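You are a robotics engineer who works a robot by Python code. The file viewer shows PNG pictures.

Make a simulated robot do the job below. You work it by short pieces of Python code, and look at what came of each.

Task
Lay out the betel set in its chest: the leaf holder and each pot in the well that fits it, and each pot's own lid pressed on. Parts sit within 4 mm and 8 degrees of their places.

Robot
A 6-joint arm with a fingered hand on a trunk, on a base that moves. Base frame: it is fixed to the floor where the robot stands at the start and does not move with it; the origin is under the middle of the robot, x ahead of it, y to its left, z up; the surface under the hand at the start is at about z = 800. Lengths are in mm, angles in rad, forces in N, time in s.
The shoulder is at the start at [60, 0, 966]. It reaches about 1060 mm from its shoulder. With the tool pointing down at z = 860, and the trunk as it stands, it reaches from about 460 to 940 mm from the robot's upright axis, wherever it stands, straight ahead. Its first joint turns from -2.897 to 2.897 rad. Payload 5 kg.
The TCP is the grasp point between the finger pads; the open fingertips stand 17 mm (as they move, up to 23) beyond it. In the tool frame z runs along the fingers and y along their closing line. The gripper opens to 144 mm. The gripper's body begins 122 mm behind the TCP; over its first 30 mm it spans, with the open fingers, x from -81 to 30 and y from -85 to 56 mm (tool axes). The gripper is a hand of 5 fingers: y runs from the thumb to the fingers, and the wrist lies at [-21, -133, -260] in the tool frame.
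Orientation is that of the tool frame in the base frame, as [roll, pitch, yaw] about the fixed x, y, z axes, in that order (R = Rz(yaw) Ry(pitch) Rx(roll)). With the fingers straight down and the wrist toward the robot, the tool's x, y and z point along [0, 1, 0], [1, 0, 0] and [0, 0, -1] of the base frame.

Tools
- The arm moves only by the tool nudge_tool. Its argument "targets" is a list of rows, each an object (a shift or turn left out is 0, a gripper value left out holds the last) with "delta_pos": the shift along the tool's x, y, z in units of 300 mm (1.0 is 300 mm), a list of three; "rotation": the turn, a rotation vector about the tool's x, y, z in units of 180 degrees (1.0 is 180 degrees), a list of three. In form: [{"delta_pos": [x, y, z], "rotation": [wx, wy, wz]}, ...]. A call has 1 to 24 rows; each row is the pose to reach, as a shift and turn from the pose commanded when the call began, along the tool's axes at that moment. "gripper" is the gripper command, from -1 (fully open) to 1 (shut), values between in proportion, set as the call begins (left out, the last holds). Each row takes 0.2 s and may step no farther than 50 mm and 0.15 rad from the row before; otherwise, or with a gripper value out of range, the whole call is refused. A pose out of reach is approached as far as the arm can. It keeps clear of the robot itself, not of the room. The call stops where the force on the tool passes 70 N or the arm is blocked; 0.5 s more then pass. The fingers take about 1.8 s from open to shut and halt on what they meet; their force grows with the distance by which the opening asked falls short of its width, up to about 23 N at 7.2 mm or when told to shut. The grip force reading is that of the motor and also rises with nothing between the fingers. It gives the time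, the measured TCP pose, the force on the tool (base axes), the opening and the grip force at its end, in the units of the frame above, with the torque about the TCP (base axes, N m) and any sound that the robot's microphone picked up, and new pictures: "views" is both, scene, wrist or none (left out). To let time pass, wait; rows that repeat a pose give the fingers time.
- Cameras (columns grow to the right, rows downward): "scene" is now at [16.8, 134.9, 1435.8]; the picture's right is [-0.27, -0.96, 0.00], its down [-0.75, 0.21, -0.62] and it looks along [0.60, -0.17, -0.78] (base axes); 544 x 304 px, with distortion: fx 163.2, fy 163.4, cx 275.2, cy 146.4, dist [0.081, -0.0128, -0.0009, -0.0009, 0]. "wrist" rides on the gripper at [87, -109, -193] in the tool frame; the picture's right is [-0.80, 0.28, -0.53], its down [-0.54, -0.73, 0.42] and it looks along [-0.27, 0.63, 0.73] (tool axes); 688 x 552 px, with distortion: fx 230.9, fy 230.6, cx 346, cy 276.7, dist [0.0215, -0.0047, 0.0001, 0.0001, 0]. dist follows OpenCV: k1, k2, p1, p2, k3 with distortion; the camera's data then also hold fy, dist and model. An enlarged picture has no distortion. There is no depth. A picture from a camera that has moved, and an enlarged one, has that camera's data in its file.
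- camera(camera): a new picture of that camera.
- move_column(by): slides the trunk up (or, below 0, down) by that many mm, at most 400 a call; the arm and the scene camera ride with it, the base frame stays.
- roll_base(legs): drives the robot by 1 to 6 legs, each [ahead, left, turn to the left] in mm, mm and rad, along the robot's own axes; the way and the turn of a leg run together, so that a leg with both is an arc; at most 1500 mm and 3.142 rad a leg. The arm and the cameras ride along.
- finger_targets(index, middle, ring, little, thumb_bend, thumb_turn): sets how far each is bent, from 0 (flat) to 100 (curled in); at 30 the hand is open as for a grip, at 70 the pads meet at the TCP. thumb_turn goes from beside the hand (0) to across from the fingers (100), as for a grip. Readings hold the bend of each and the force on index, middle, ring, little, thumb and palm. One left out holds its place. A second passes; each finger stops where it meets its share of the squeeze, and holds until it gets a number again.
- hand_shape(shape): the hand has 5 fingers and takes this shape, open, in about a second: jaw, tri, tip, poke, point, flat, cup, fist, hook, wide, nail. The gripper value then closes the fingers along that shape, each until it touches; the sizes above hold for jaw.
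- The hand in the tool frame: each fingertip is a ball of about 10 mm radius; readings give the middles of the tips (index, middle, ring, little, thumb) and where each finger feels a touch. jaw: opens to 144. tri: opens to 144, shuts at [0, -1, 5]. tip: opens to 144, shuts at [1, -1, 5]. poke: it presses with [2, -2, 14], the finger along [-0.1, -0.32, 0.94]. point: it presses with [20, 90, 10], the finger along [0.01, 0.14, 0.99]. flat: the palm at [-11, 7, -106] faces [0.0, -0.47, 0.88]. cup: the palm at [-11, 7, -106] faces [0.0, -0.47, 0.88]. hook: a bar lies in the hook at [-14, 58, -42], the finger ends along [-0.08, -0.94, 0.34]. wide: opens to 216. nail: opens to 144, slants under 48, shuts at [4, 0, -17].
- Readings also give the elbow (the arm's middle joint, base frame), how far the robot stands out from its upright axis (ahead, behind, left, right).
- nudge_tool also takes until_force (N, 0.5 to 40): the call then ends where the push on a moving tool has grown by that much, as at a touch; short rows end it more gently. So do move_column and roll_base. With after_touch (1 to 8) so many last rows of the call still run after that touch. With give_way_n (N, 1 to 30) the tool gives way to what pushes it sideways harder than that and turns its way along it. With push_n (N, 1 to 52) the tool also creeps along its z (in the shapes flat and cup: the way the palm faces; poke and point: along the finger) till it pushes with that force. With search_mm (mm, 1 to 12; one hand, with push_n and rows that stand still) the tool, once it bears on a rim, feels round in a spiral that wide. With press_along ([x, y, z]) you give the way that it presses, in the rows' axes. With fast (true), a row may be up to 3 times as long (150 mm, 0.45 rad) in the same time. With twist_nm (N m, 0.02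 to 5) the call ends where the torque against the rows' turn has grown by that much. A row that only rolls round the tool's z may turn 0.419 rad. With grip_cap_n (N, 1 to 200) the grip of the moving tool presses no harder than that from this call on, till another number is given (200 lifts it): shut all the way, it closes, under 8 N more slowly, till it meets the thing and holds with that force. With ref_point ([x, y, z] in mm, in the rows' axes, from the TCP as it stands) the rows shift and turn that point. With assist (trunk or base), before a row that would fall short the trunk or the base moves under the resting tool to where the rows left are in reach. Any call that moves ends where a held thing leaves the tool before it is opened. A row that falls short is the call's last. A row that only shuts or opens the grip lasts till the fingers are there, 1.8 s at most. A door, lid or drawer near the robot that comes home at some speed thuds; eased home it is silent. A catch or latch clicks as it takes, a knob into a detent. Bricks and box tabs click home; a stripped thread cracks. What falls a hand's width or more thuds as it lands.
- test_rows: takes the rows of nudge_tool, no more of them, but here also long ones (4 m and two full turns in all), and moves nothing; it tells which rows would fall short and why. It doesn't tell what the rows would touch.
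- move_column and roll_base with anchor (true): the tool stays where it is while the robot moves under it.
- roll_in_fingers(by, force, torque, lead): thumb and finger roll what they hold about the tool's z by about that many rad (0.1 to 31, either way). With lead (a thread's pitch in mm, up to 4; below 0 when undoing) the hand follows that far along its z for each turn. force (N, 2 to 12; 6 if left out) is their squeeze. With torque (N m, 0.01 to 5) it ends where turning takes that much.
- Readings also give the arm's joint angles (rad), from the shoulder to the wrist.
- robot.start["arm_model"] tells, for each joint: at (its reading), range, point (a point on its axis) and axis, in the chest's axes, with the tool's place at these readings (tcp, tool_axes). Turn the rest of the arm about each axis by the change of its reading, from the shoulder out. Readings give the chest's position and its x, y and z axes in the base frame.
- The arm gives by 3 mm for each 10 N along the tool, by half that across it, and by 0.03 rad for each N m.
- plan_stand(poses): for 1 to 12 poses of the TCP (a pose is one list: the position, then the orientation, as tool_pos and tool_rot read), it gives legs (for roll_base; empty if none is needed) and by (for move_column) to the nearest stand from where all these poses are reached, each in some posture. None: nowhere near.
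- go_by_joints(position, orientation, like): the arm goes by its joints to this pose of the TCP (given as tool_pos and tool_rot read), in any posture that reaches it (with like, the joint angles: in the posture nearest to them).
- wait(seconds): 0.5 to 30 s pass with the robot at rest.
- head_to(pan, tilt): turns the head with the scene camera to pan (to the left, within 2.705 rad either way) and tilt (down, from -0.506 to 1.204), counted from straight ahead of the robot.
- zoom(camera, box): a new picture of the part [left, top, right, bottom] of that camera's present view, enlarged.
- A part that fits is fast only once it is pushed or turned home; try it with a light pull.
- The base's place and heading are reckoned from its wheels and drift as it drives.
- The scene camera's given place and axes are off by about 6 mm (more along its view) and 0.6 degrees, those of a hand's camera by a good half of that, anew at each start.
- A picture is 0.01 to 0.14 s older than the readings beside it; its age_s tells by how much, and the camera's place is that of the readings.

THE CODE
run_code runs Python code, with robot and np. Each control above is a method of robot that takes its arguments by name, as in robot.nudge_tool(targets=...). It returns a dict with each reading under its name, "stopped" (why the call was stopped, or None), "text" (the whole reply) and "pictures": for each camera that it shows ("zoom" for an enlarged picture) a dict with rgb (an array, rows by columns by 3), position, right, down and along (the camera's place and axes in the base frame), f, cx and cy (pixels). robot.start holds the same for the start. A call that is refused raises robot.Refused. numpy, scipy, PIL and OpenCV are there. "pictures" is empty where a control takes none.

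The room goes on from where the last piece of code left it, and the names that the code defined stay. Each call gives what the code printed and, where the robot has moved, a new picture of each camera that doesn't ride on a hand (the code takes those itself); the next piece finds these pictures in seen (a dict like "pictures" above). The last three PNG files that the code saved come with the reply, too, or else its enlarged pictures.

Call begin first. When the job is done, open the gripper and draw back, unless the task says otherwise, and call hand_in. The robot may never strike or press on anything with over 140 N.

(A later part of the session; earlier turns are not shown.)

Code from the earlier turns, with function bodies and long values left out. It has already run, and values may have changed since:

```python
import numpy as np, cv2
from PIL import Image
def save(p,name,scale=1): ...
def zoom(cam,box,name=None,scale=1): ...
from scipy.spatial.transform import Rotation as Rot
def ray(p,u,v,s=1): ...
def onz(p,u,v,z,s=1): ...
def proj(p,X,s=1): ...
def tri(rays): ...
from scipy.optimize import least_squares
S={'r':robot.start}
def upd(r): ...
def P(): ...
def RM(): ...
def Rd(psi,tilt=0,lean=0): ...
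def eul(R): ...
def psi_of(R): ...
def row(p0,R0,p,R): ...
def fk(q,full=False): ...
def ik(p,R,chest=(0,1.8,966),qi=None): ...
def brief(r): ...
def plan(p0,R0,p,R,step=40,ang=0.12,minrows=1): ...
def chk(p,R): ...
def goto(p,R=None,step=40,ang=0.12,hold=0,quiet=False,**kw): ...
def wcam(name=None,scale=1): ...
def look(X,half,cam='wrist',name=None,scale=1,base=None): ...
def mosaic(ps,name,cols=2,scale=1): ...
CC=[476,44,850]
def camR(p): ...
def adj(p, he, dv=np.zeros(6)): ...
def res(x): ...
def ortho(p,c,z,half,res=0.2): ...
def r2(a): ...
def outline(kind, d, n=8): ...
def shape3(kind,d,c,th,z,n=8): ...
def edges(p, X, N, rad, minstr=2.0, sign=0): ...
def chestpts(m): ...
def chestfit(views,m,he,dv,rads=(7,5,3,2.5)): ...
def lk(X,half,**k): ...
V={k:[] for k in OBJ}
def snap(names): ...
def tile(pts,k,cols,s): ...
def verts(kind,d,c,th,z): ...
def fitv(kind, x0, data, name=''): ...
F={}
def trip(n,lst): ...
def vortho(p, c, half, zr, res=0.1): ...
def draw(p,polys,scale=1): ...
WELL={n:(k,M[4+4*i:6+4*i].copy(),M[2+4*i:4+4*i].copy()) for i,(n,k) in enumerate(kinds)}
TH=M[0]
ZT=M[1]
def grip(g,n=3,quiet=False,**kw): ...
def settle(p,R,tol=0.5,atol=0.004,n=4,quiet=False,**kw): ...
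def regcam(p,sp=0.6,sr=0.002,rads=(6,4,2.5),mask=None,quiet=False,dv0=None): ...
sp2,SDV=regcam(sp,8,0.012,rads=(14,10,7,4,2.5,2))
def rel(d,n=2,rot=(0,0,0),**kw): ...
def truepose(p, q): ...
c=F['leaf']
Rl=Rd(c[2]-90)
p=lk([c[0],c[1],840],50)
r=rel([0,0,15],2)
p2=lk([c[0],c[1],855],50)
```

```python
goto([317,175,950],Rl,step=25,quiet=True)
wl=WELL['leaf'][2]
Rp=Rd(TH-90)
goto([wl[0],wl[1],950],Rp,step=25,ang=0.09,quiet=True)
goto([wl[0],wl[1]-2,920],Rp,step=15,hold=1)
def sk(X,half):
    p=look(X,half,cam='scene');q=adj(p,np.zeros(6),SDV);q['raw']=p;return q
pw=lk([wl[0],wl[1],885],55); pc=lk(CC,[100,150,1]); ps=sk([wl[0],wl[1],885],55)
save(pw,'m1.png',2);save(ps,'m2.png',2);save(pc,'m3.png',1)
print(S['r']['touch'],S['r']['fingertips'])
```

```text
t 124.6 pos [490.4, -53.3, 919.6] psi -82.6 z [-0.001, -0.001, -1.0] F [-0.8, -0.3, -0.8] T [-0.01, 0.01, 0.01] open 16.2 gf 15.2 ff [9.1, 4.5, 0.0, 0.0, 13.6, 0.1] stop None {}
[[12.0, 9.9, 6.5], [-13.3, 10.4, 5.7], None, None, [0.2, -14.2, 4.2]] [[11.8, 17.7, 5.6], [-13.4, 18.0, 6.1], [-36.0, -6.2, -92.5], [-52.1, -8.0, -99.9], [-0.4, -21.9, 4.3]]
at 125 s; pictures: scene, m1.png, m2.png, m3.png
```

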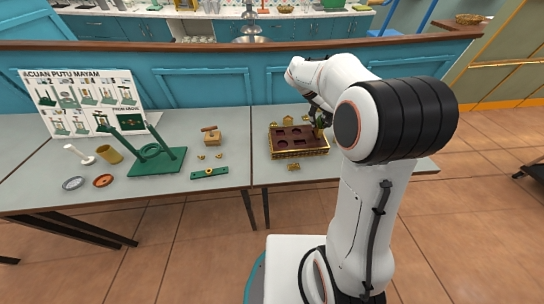

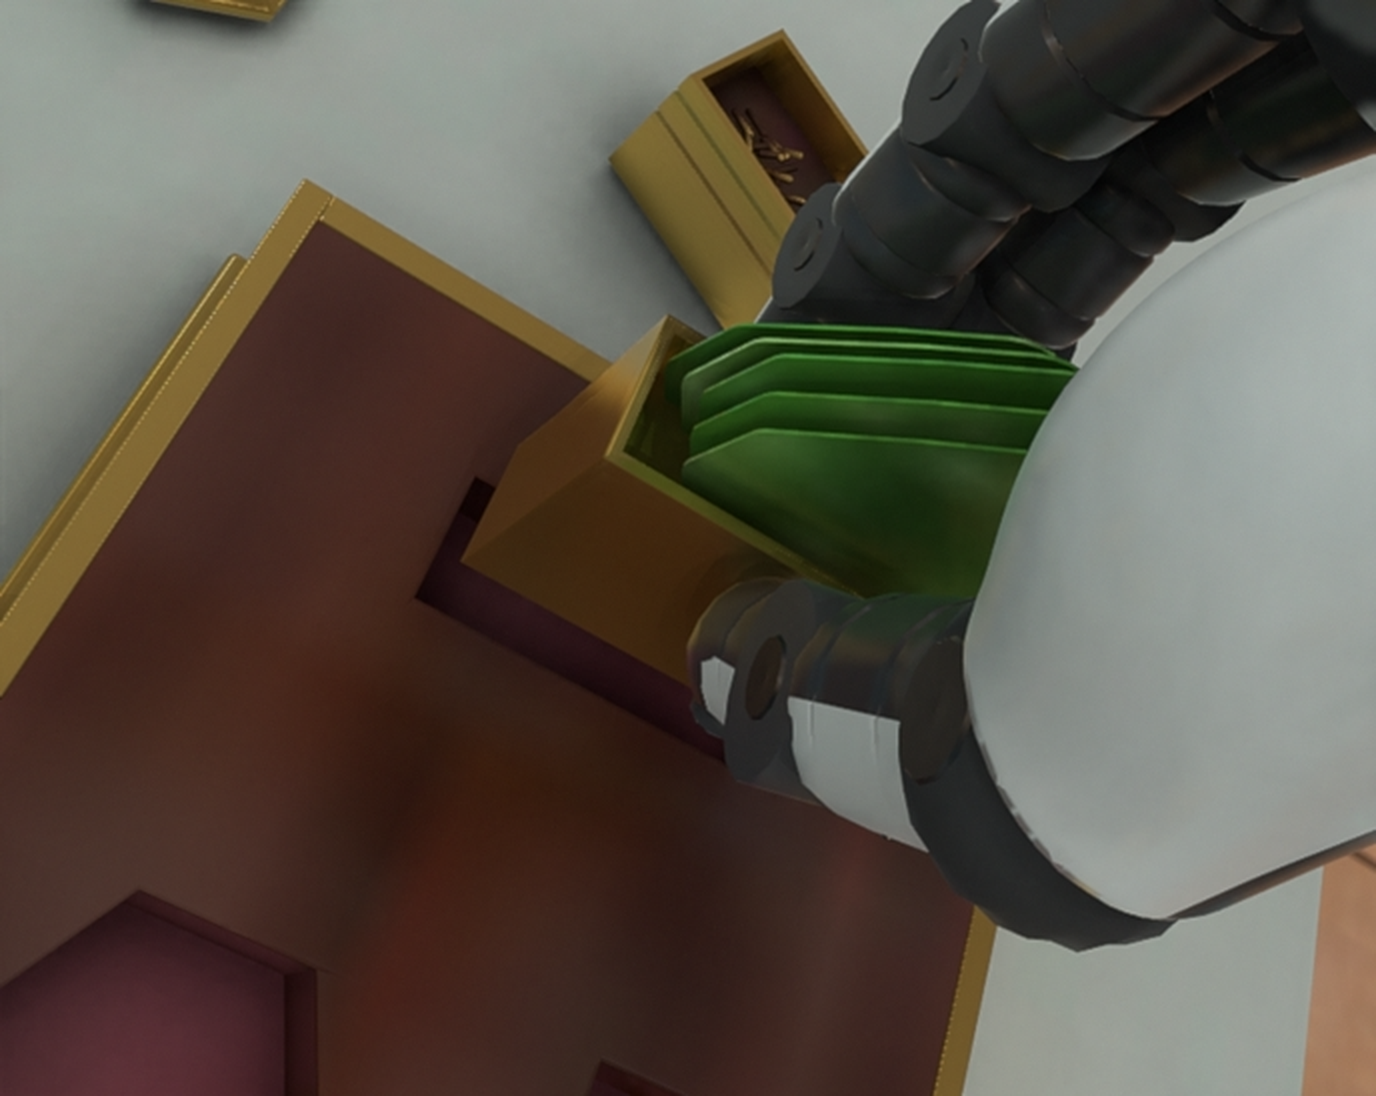

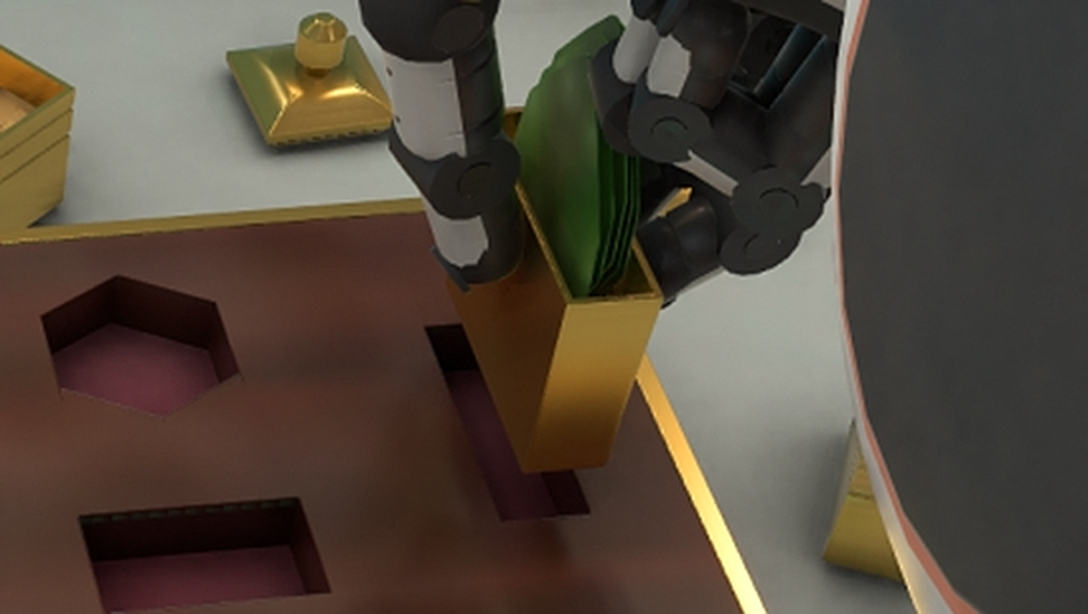

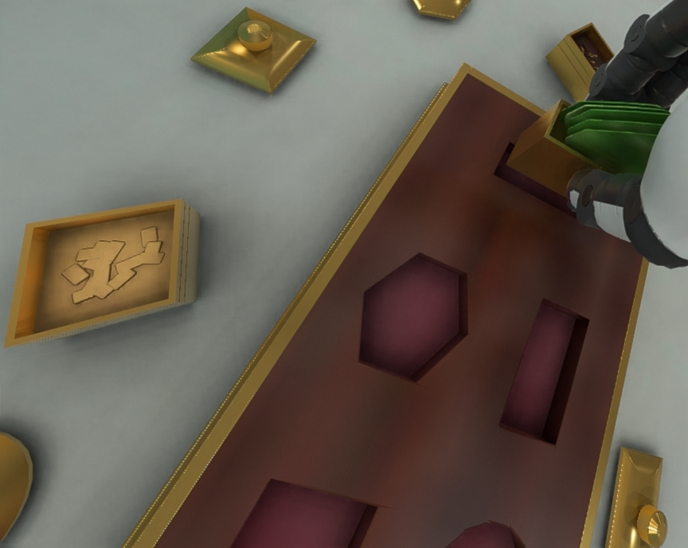

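```python
def pose_pts(x,L): # x: pos(3), rotvec tilt(2, rad), yaw(deg)
    R=Rot.from_rotvec([x[3],x[4],0]).as_matrix()@Rot.from_euler('z',x[5],degrees=True).as_matrix()
    return L@R.T+x[:3]
def regpair(pw,pc,ps):
    qc,dv=regcam(pc,1,0.004)
    qw=adj(pw,np.zeros(6),dv)
    qw,dv2=regcam(qw,0.3,0.001,rads=(4,2.5))
    qs=None
    if ps is not None: qs,dv3=regcam(ps,1,0.003,rads=(5,3,2))
    return qw,qs
qw,qs=regpair(pw,pc,ps)
def u2(p): return (np.array(p,float)+.5)/2-.5
# local frame: x along the long side (chest x), y to the left; sign pairs
data=[(qw,[(1,1,1,(606,457)),(1,-1,1,(668,315)),(1,1,0,(461,561)),(1,-1,0,(519,443))]),
      (qs,[(-1,1,1,(568,305)),(-1,-1,1,(663,298)),(1,1,1,(503,110)),(-1,1,0,(522,472)),(-1,-1,0,(608,465)),(1,1,0,(449,284))])]
def res(x):
    r=[]
    for q,l in data:
        for sx,sy,t,uv in l:
            L=np.array([[sx*x[6+2*t]/2,sy*x[7+2*t]/2,t*x[10]]])
            r+=list(proj(q,pose_pts(x,L))[0]-u2(uv))
    return np.array(r)
s=least_squares(res,[490,-50,868,0,0,7.4,72,22,72,22,58]);x=s.x
print(x[:3],np.degrees(x[3:5]),x[5:],s.fun,'well',wl,TH)
mosaic([draw(q,[(verts(k,d,cc,TH,ZT),(0,255,0)) for k,d,cc in WELL.values()]) for q in (qw,qs)],'m1.png',2,1.3)
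```

```text
reg n 139 rms 0.53 [-0.4  0.3 -1.5] [ 1.3 -1.   0.1]
reg n 50 rms 0.50 [ 0.1  0.  -0. ] [ 0.2 -0.2  0.2]
reg n 106 rms 0.45 [-1.4 -0.3 -0.1] [ 0.7 -1.  -0.1]
[490.9 -52.2 866.8] [0.9 0.5] [ 6.8 71.  22.6 71.7 23.1 57. ] [ 1.3 -3.4  0.8  0.4  0.1 -0.9  0.2 -0.1  1.1 -0.4  0.1  0.2 -7.4  2.9 -0.3 -0.3 -0.3  0.3 -1.1  0.4] well [490.3 -49.7] 7.443801161746242
at 125 s; pictures: m1.png
```

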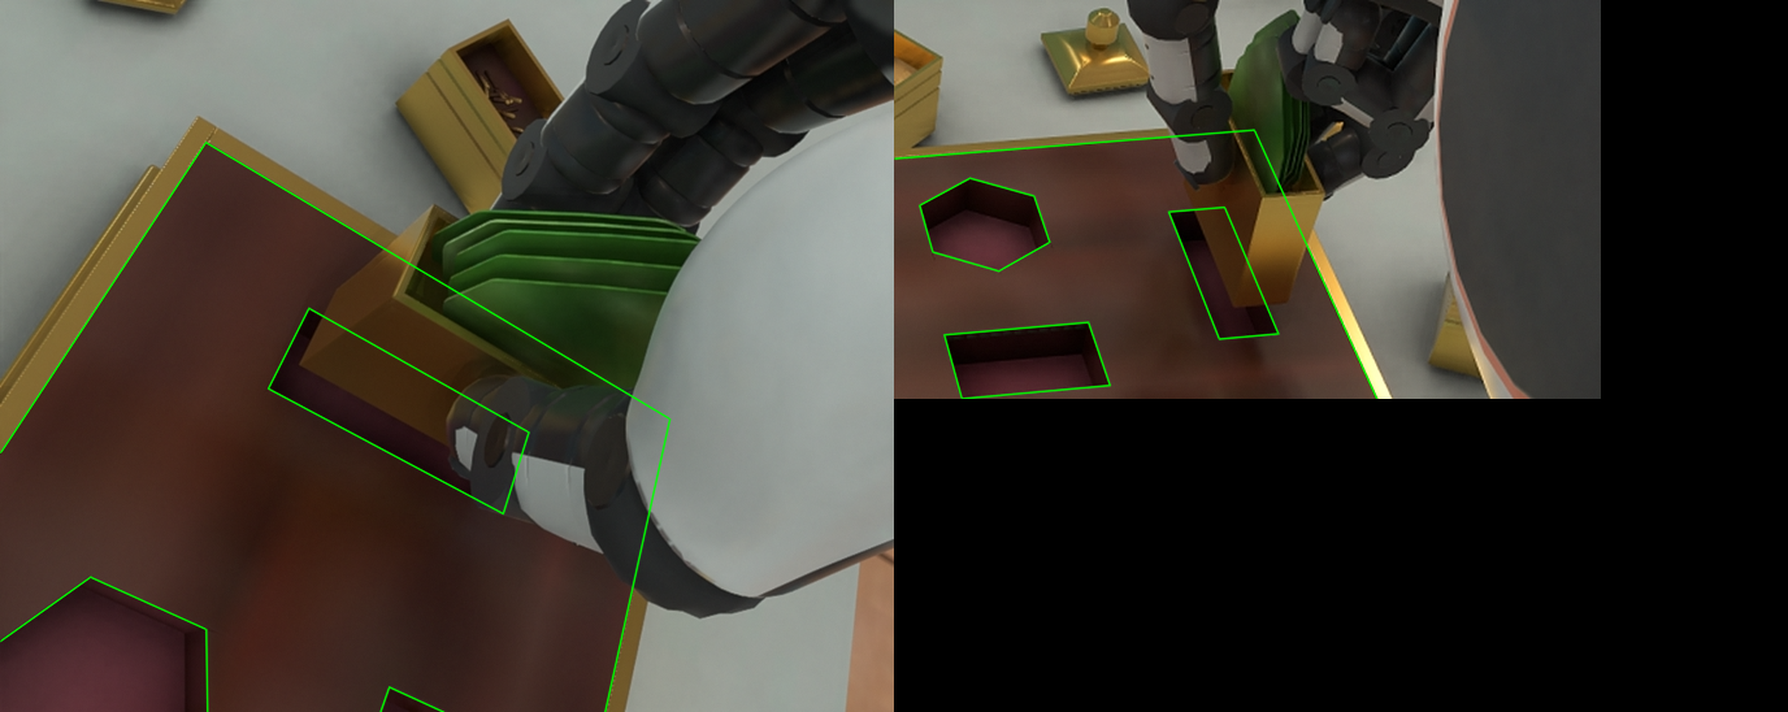

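```python
data[1][1].pop(2)
s=least_squares(res,x);x=s.x
print(x[:3],np.degrees(x[3:5]),x[5:],s.fun)
def relp(d,rot=(0,0,0),ref=None,n=1,hold=1,**kw):
    # shift d and turn rot (deg, base axes) about the world point ref, in n steps
    R0=RM();p0=P();d=np.array(d,float);rv=np.radians(np.array(rot,float));rows=[]
    ref=p0 if ref is None else np.array(ref,float)
    for k in range(1,n+1):
        dR=Rot.from_rotvec(rv*k/n).as_matrix()
        dp=d*k/n+(dR@(p0-ref)-(p0-ref))
        rows.append({'delta_pos':[float(a) for a in R0.T@dp/300],'rotation':[float(a) for a in R0.T@rv*k/n/np.pi]})
    rows+= [rows[-1]]*hold
    return upd(robot.nudge_tool(targets=rows,**kw))
d=np.r_[wl-x[:2],ZT+4-x[2]];rot=[-np.degrees(x[3]),-np.degrees(x[4]),TH-x[5]];print(d,rot)
r=relp(d,rot,ref=x[:3],n=2);brief(r)
pw=lk([wl[0],wl[1],875],50); pc=lk(CC,[100,150,1]); ps=sk([wl[0],wl[1],875],50)
qw,qs=regpair(pw,pc,ps)
LD=x[6:].copy()
def box(q,xx,kind,d,h,scale=2,extra=[]):
    b=pose_pts(xx,verts(kind,d,[0,0],0,0));t=pose_pts(xx,verts(kind,d,[0,0],0,h))
    return draw(q,[(b,(255,0,0)),(t,(0,255,255))]+extra,scale)
xx=np.r_[wl,ZT+4,0,0,TH]
Image.fromarray(box(qw,xx,'rect',LD[:2],LD[4])).save('m1.png');Image.fromarray(box(qs,xx,'rect',LD[:2],LD[4])).save('m2.png')
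```

```text
[490.9 -52.2 866.9] [-0.   0.1] [ 7.2 70.9 22.4 73.  23.7 57.9] [-0.3 -0.3  0.4  0.3  0.2 -0.6  0.1  0.1 -0.1  0.2  0.3 -0.1  0.2 -0.  -0.1 -0.2 -1.2  0.4]
[ -0.7   2.5 -11.7] [np.float64(0.013432432830783296), np.float64(-0.05179910220019903), np.float64(0.20446595054243488)]
t 125.3 pos [490.0, -51.1, 906.9] psi -82.6 z [-0.001, -0.001, -1.0] F [-0.4, 0.4, -1.0] T [0.02, -0.06, 0.03] open 16.2 gf 14.8 ff [9.2, 4.5, 0.0, 0.0, 13.7, 0.0] stop None {}
reg n 132 rms 0.57 [-0.7  0.5 -1.3] [ 1.8 -2.  -0.9]
reg n 36 rms 0.41 [ 0.  0. -0.] [ 0.1 -0.1  0. ]
reg n 104 rms 0.51 [-1.5  0.2  0.5] [ 0.4 -0.5 -0.7]
at 125 s; pictures: scene, m1.png, m2.png
```

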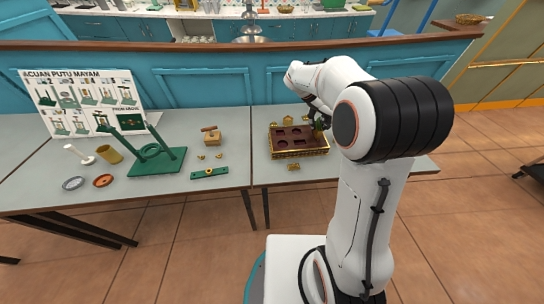

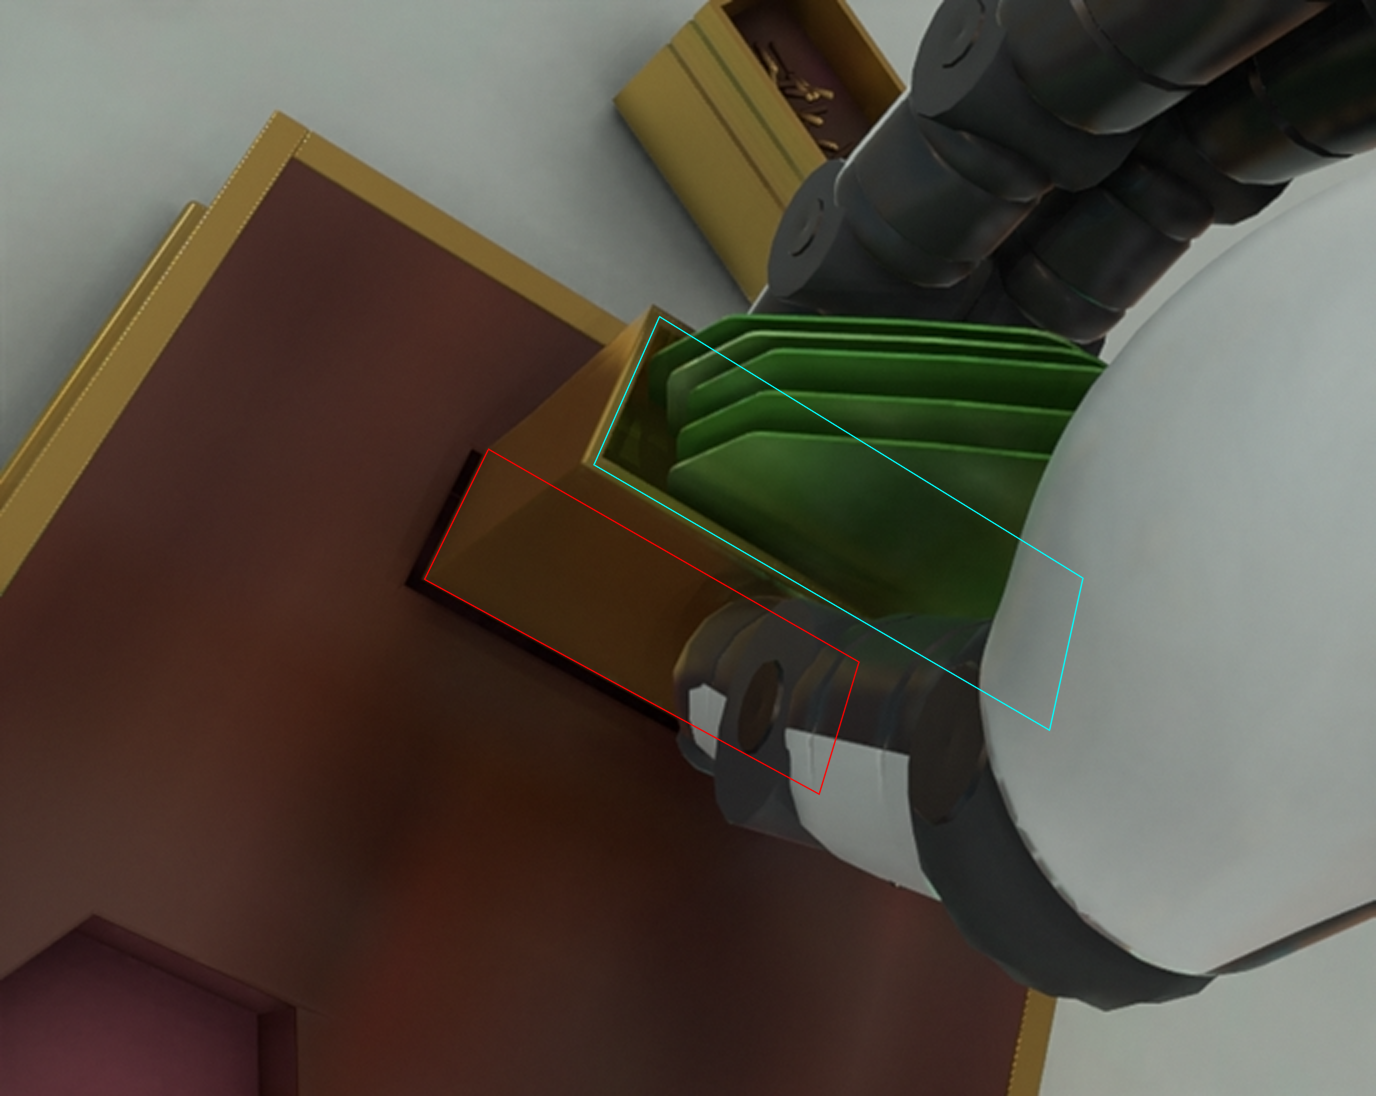

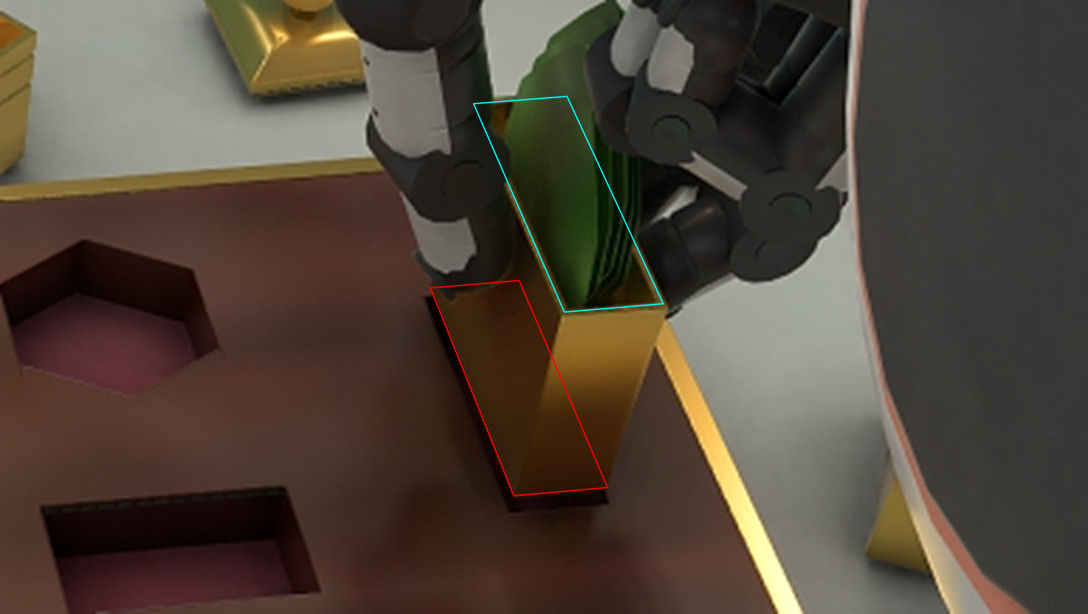

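```python
z0=P()[2]
r=relp([0,0,-26],n=13,hold=0,until_force=4);brief(r);print('sank',z0-P()[2])
pw=lk([wl[0],wl[1],865],50); ps=sk([wl[0],wl[1],865],50)
mosaic([pw,ps],'m1.png',2,1.3)
```

```text
t 128.4 pos [490.3, -51.5, 887.2] psi -82.2 z [0.0, -0.002, -1.0] F [0.8, -1.4, -0.1] T [0.0, 0.01, -0.05] open 16.2 gf 15.0 ff [9.6, 5.0, 0.1, 0.0, 13.5, 0.0] stop stopped in row 13: the force on the tool changed by as much as was asked; the commanded pose now lies on the row's line, as far along as the tool got {}
sank 19.699999999999932
at 128 s; pictures: scene, m1.png
```

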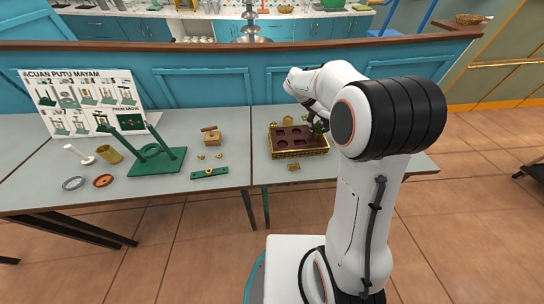

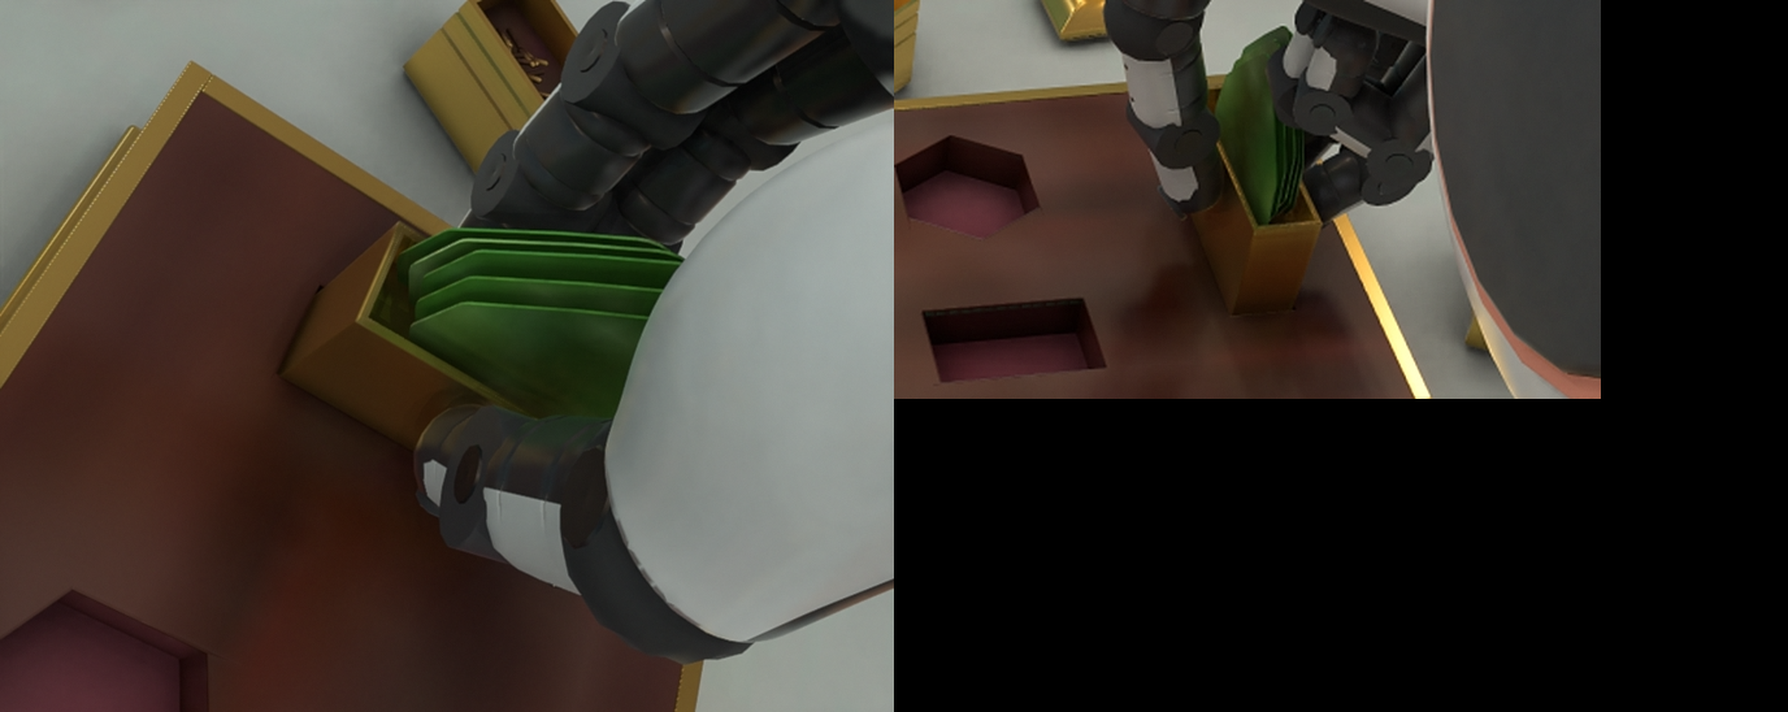

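```python
grip(0.4,4)
r=relp([0,0,90],n=5);brief(r)
ps=sk([wl[0],wl[1],865],50)
pw=lk([wl[0],wl[1],865],50)
xx=np.r_[wl,ZT-18,0,0,TH]
mosaic([box(q,xx,'rect',[73,23.7],58,1) for q in (pw,ps)],'m1.png',2,1.3)
c=F['rect'];print(c)
for a in (c[2]+90,c[2]-90,c[2]):
    for p,aa in (([c[0],c[1],842],a),([440,35,875],a-c[2]+TH-90),([440,35,875],a-c[2]+TH+90)):
        q,e=ik(np.array(p),Rd(aa),np.array([-130,0.3,966]));print(np.round(p),round(aa),np.round(q,2).tolist(),round(e,1))
```

```text
g 0.4 open 40.7 gf 0.0 ff [0.0, 0.1, 0.0, 0.0, 0.0, 0.0] tips [[12.7, 31.6, 6.1], [-11.9, 30.8, 5.7], [-36.0, -10.2, -78.3], [-52.6, -12.5, -87.9], [-0.1, -33.6, 4.8]] F [0.6, 0.5, 0.1] None
t 132.1 pos [489.1, -50.6, 977.8] psi -82.2 z [-0.0, 0.001, -1.0] F [-0.3, 0.2, -0.9] T [0.01, 0.03, 0.03] open 40.7 gf 0.0 ff [0.1, 0.1, 0.0, 0.0, 0.0, 0.1] stop None {}
[ 505.7 -170.8  -20.8   55.7   31.6  846.2  802.1]
[ 506. -171.  842.] 69 [0.5, 0.61, 0.0, 1.37, 0.2, 1.58, -2.4] 0.0
[440  35 875] 7 [0.01, -0.07, 0.0, 2.21, 0.12, 0.43, -0.43] 0.0
[440  35 875] 187 [-0.11, 0.64, 0.0, 1.25, -0.95, 2.44, 2.19] 0.0
[ 506. -171.  842.] -111 [0.06, 0.55, 0.0, 1.47, -1.12, 1.65, 1.58] 0.0
[440  35 875] -173 [-0.11, 0.64, 0.0, 1.25, -0.95, 2.44, 2.19] 0.0
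[440  35 875] 7 [0.01, -0.07, 0.0, 2.21, 0.12, 0.43, -0.43] 0.0
[ 506. -171.  842.] -21 [0.31, 0.2, 0.0, 1.98, -0.19, 0.37, 0.04] 0.0
[440  35 875] -83 [-0.34, 0.24, 0.0, 1.84, -1.11, 1.53, 1.59] 0.0
[440  35 875] 97 [0.17, 0.39, 0.0, 1.63, 0.13, 1.65, -2.57] 0.0
at 132 s; pictures: scene, m1.png
```

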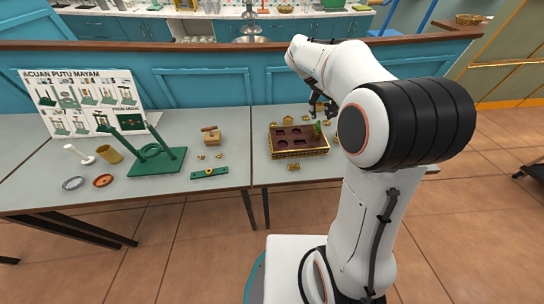

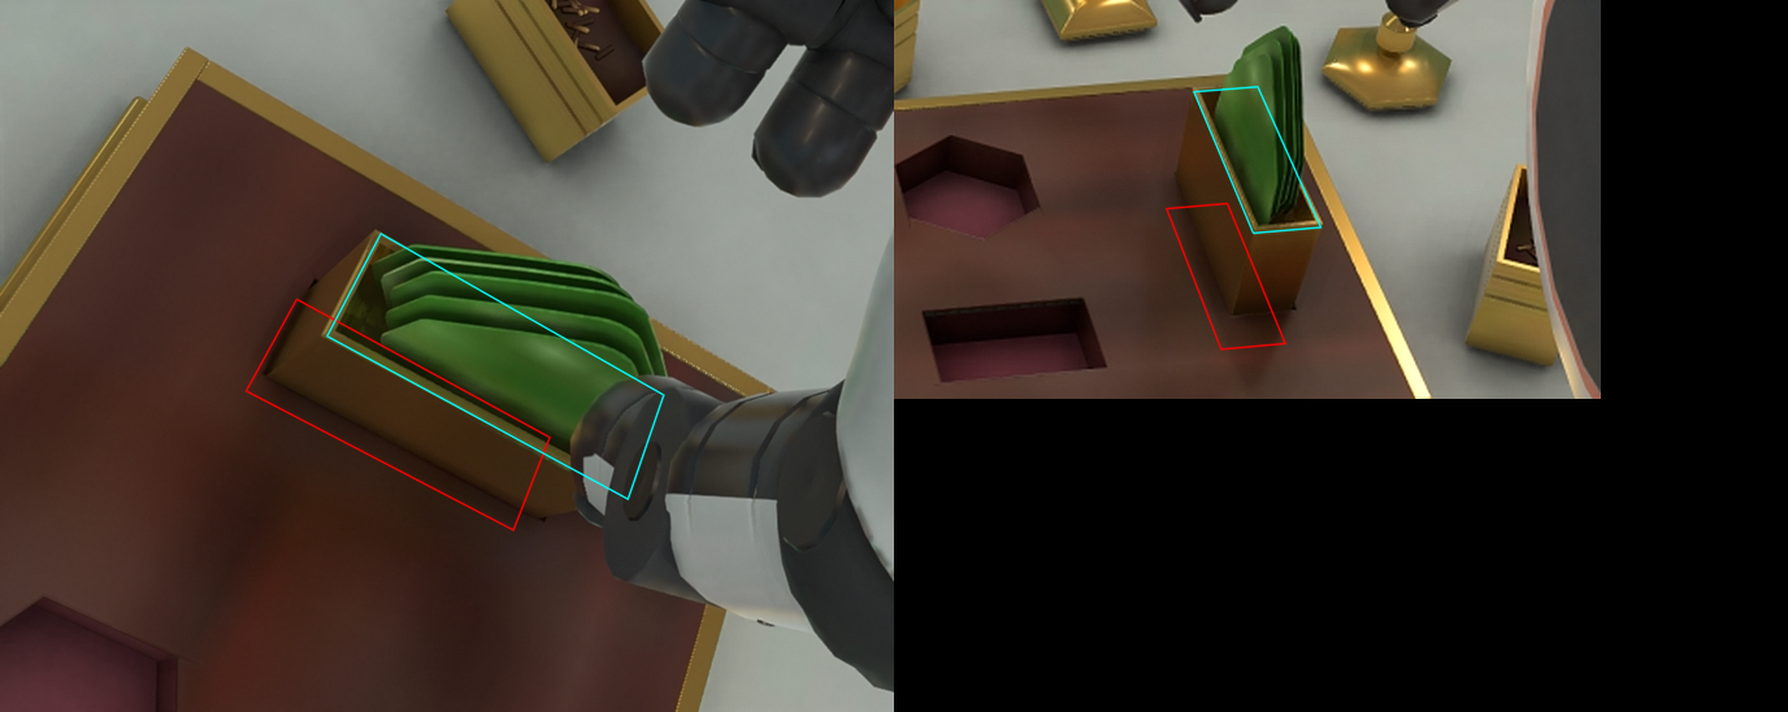

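```python
def intool(q,u,v,xt,s=2):
    o,d=ray(q,u,v,s);R=q['tR'];o=R.T@(o-q['tp']);d=R.T@d
    return o+d*(xt-o[0])/d[0]
print('little PIP',intool(qs,790,207,-68),'DIP',intool(qs,672,128,-62),'low',intool(qs,790,240,-65),'ring PIP',intool(qs,765,252,-46),'low',intool(qs,765,282,-42))
o,d=ray(ps,(1283-894),27,1.3);print('leaf top',o+d*(490-o[0])/d[0])
c=F['rect'];Rk=Rd(c[2]+90)
goto([490,-60,1000],None,quiet=True)
print(chk([c[0],c[1],1000],Rk))
goto([c[0],c[1],1000],Rk,quiet=True,gripper=0.25)
goto([c[0],c[1],900],Rk,hold=1)
p=lk([c[0],c[1],830],40);V['rect'].append(p)
Image.fromarray(box(p,np.r_[c[:2],801.5,0,0,c[2]],'rect',[56,32],44)).save('m1.png')
```

```text
little PIP [-68.   12.7 -62.6] DIP [-62.  -14.1 -80.8] low [-65.   16.8 -50.7] ring PIP [-46.   23.4 -29.6] low [-42.   28.  -16.9]
leaf top [490.  -47.3 949.6]
every row is in reach
fingertips at the last pose, as now bent (base frame): [[505.0, -135.0, 995.0], [528.0, -145.0, 995.0], [536.0, -192.0, 1079.0], [549.0, -199.0, 1089.0], [494.0, -201.0, 996.0]]
t 139.4 pos [504.3, -169.1, 901.3] psi 69.1 z [-0.005, 0.009, -1.0] F [-0.4, 0.0, 0.1] T [-0.01, -0.02, -0.01] open 50.4 gf 0.1 ff [0.0, 0.0, 0.0, 0.0, 0.0, 0.0] stop None {}
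at 139 s; pictures: scene, m1.png
```

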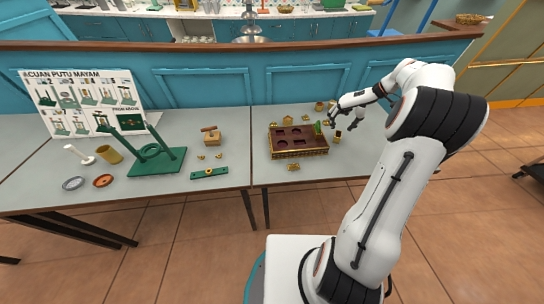

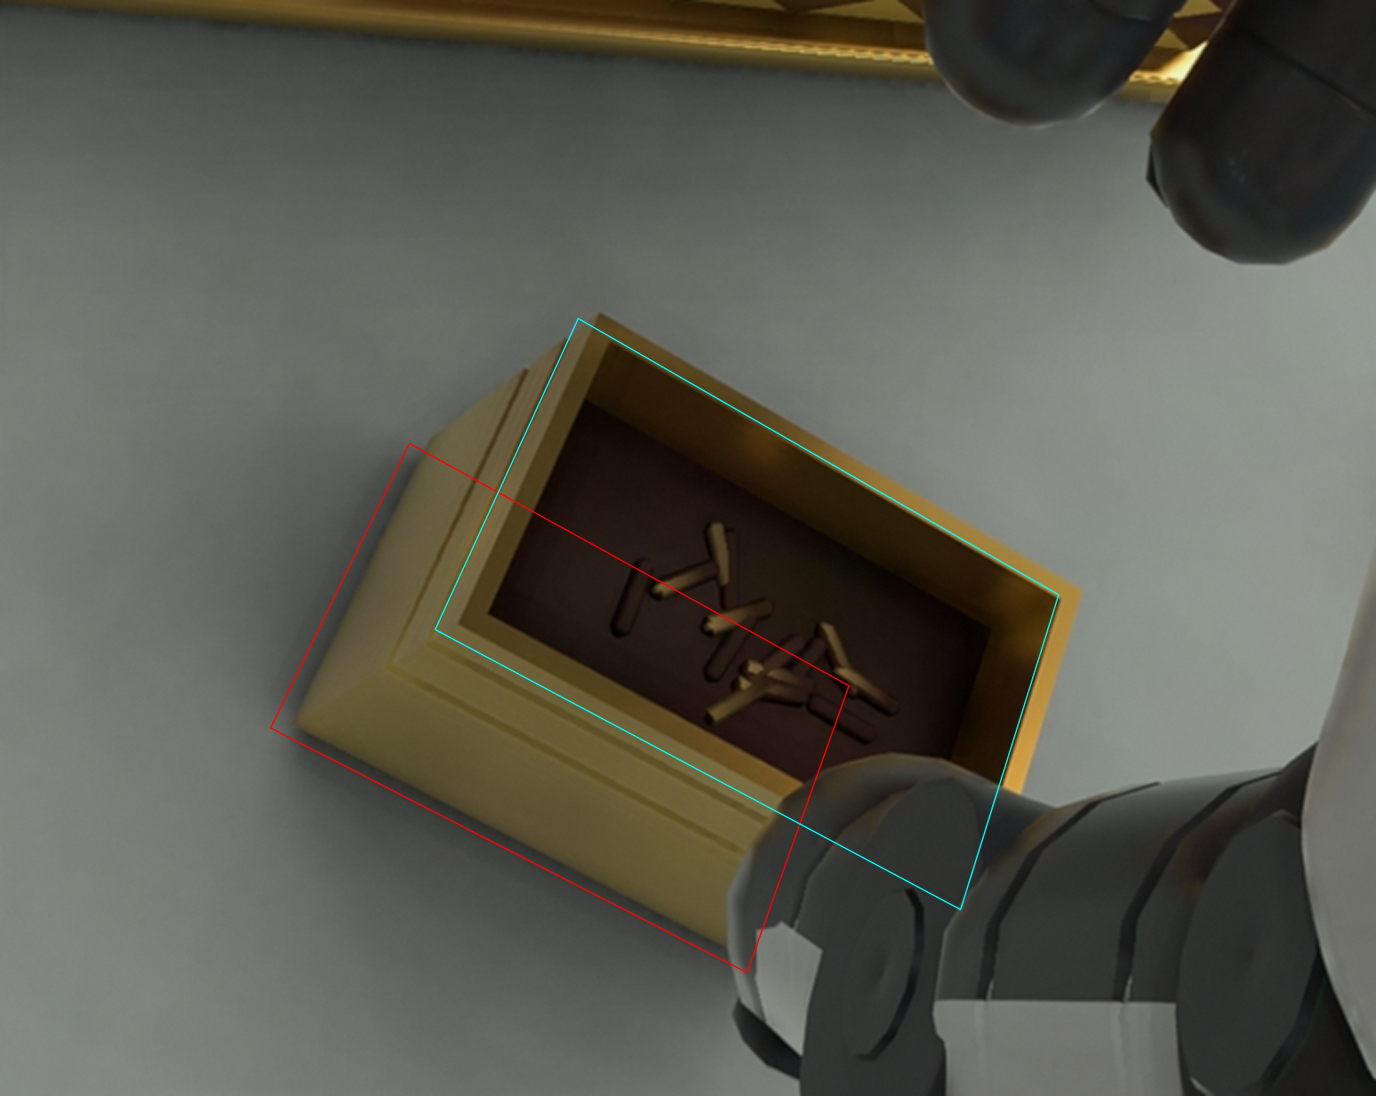

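```python
c=fitv('rect',F['rect'],[(V['rect'][0],tile([(164,196),(400,92),(467,201),(237,321)],0,3,.8),tile([(146,255),(214,365)],0,3,.8)),
 (V['rect'][2],tile([(333,486),(459,566),(332,769),(192,686)],3,3,.8),tile([(146,761),(277,835)],3,3,.8)),
 (V['rect'][3],u2([(600,313),(1082,589),(458,624)]),u2([(296,722),(430,441)]))],'rect')
Rk=Rd(c[2]+90)
tgt=np.r_[c[:2],842]+Rk@[5,1.5,0]
r=goto(tgt,Rk,step=10,until_force=4)
r=grip(1,6,grip_cap_n=15);print(r['touch'])
p=lk([c[0],c[1],830],40)
r=relp([0,0,15],n=2);brief(r);print(r['touch'])
p2=lk([c[0],c[1],845],40)
mosaic([box(p,np.r_[c[:2],801.5,0,0,c[2]],'rect',[56,32],44,1),box(p2,np.r_[c[:2],816.5,0,0,c[2]],'rect',[56,32],44,1)],'m1.png',2,1.3)
```

```text
rect [ 505.1 -170.5  -20.8   55.2   31.4  848.9  804.9] rms 0.79 [-0.3  0.3 -1.   0.1  1.3 -0.4]
t 142.3 pos [501.6, -168.4, 840.4] psi 69.1 z [0.003, -0.002, -1.0] F [0.5, -0.1, 0.7] T [0.0, 0.02, 0.0] open 50.4 gf 0.1 ff [0.0, 0.1, 0.1, 0.0, 0.1, 0.0] stop None {}
g 1 open 24.6 gf 15.3 ff [8.6, 6.0, 0.0, 0.0, 15.0, 0.0] tips [[12.8, 21.0, 6.5], [-12.1, 22.3, 4.0], [-34.6, -9.0, -91.1], [-52.1, -9.3, -97.9], [-0.4, -25.6, 4.1]] F [0.3, -0.2, -0.3] None
[[12.5, 14.1, 5.8], [-12.6, 15.7, 5.9], None, None, [0.0, -17.6, 3.8]]
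t 145.1 pos [501.3, -169.0, 856.0] psi 69.6 z [0.003, -0.007, -1.0] F [1.0, -0.7, -1.5] T [0.01, -0.02, -0.01] open 23.9 gf 14.9 ff [8.8, 5.7, 0.0, 0.0, 14.7, 0.1] stop None {}
[[11.9, 13.2, 6.1], [-12.4, 14.8, 5.3], None, None, [-0.2, -18.7, 3.8]]
at 145 s; pictures: scene, m1.png
```

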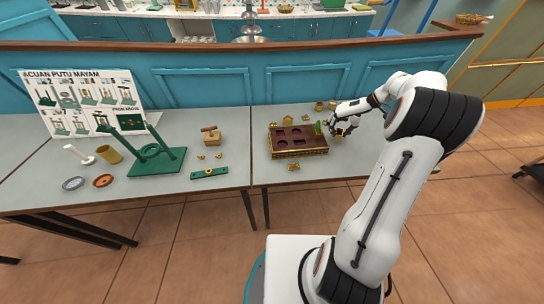

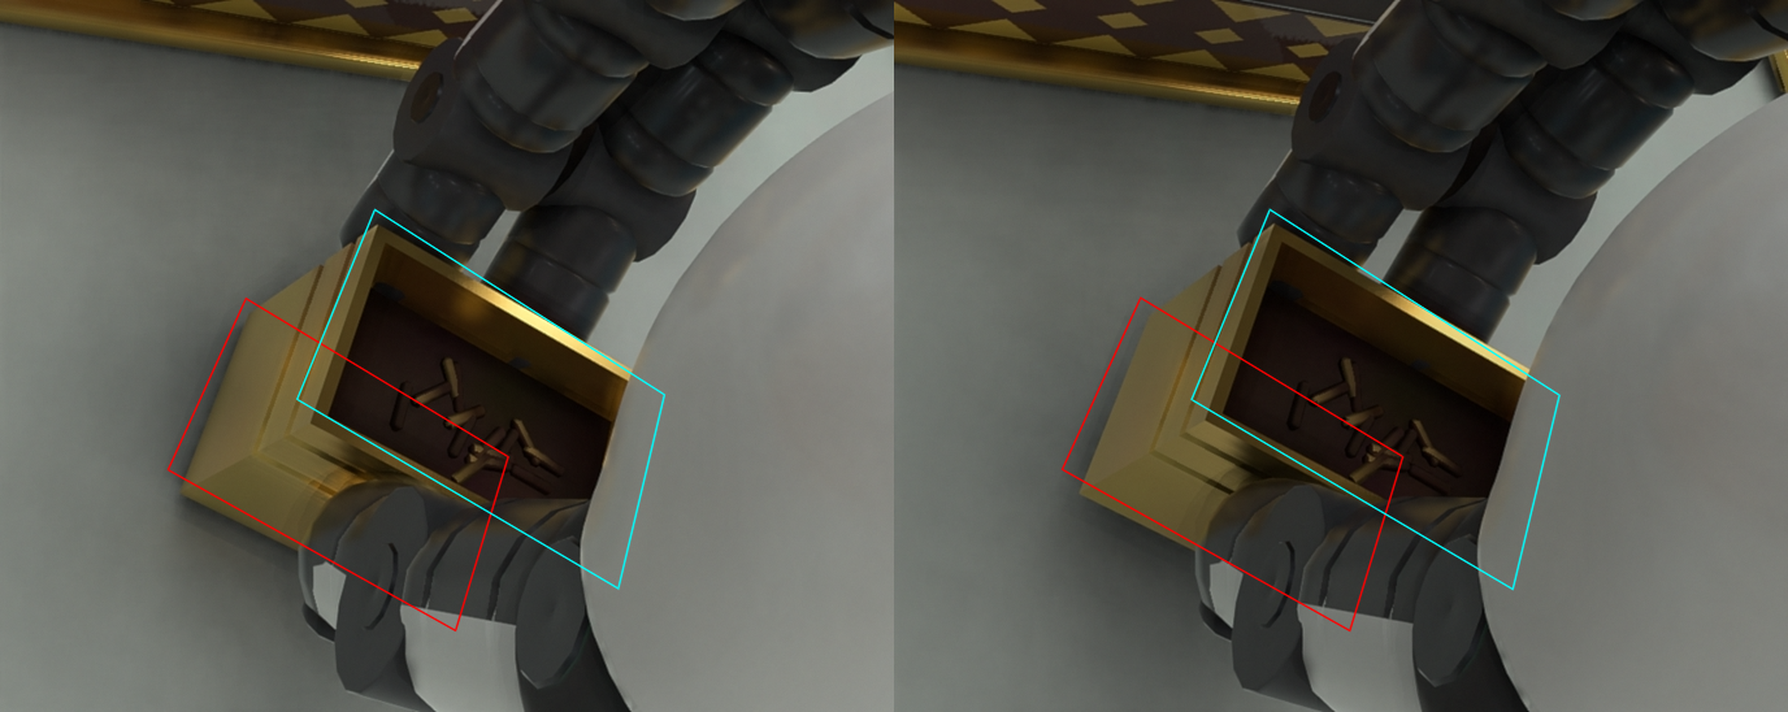

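```python
goto([501,-169,1015],Rk,step=25,quiet=True)
wl=WELL['rect'][2];Rp=Rd(TH)
t=np.r_[wl,1015]+Rp@[5,2,0]
goto(t,Rp,step=25,ang=0.09,quiet=True)
t[2]=940;goto(t,Rp,step=20,quiet=True)
t[2]=905;goto(t,Rp,step=10,until_force=4)
def both(X,half=45):
    pw=lk(X,half); pc=lk(CC,[100,150,1]); ps=sk(X,half+5)
    return regpair(pw,pc,ps)
qw,qs=both([wl[0],wl[1],880])
xx=np.r_[wl,864,0,0,TH+90]
Image.fromarray(box(qw,xx,'rect',[56,32],44)).save('m1.png');Image.fromarray(box(qs,xx,'rect',[56,32],44)).save('m2.png')
```

```text
t 153.5 pos [440.5, 40.6, 904.7] psi 7.5 z [0.004, 0.0, -1.0] F [-0.6, -0.4, -2.0] T [0.03, -0.01, -0.01] open 25.0 gf 15.2 ff [10.9, 5.1, 0.1, 0.1, 15.9, 0.1] stop None {}
reg n 145 rms 0.55 [-0.3  0.8 -0.3] [ 1.7  1.1 -1.5]
reg n 73 rms 0.75 [-0.1  0.1  0.1] [ 0.6 -0.1  0.4]
reg n 141 rms 0.53 [-1.1  0.5  0.5] [-0.6 -0.2 -0.4]
at 153 s; pictures: scene, m1.png, m2.png
```

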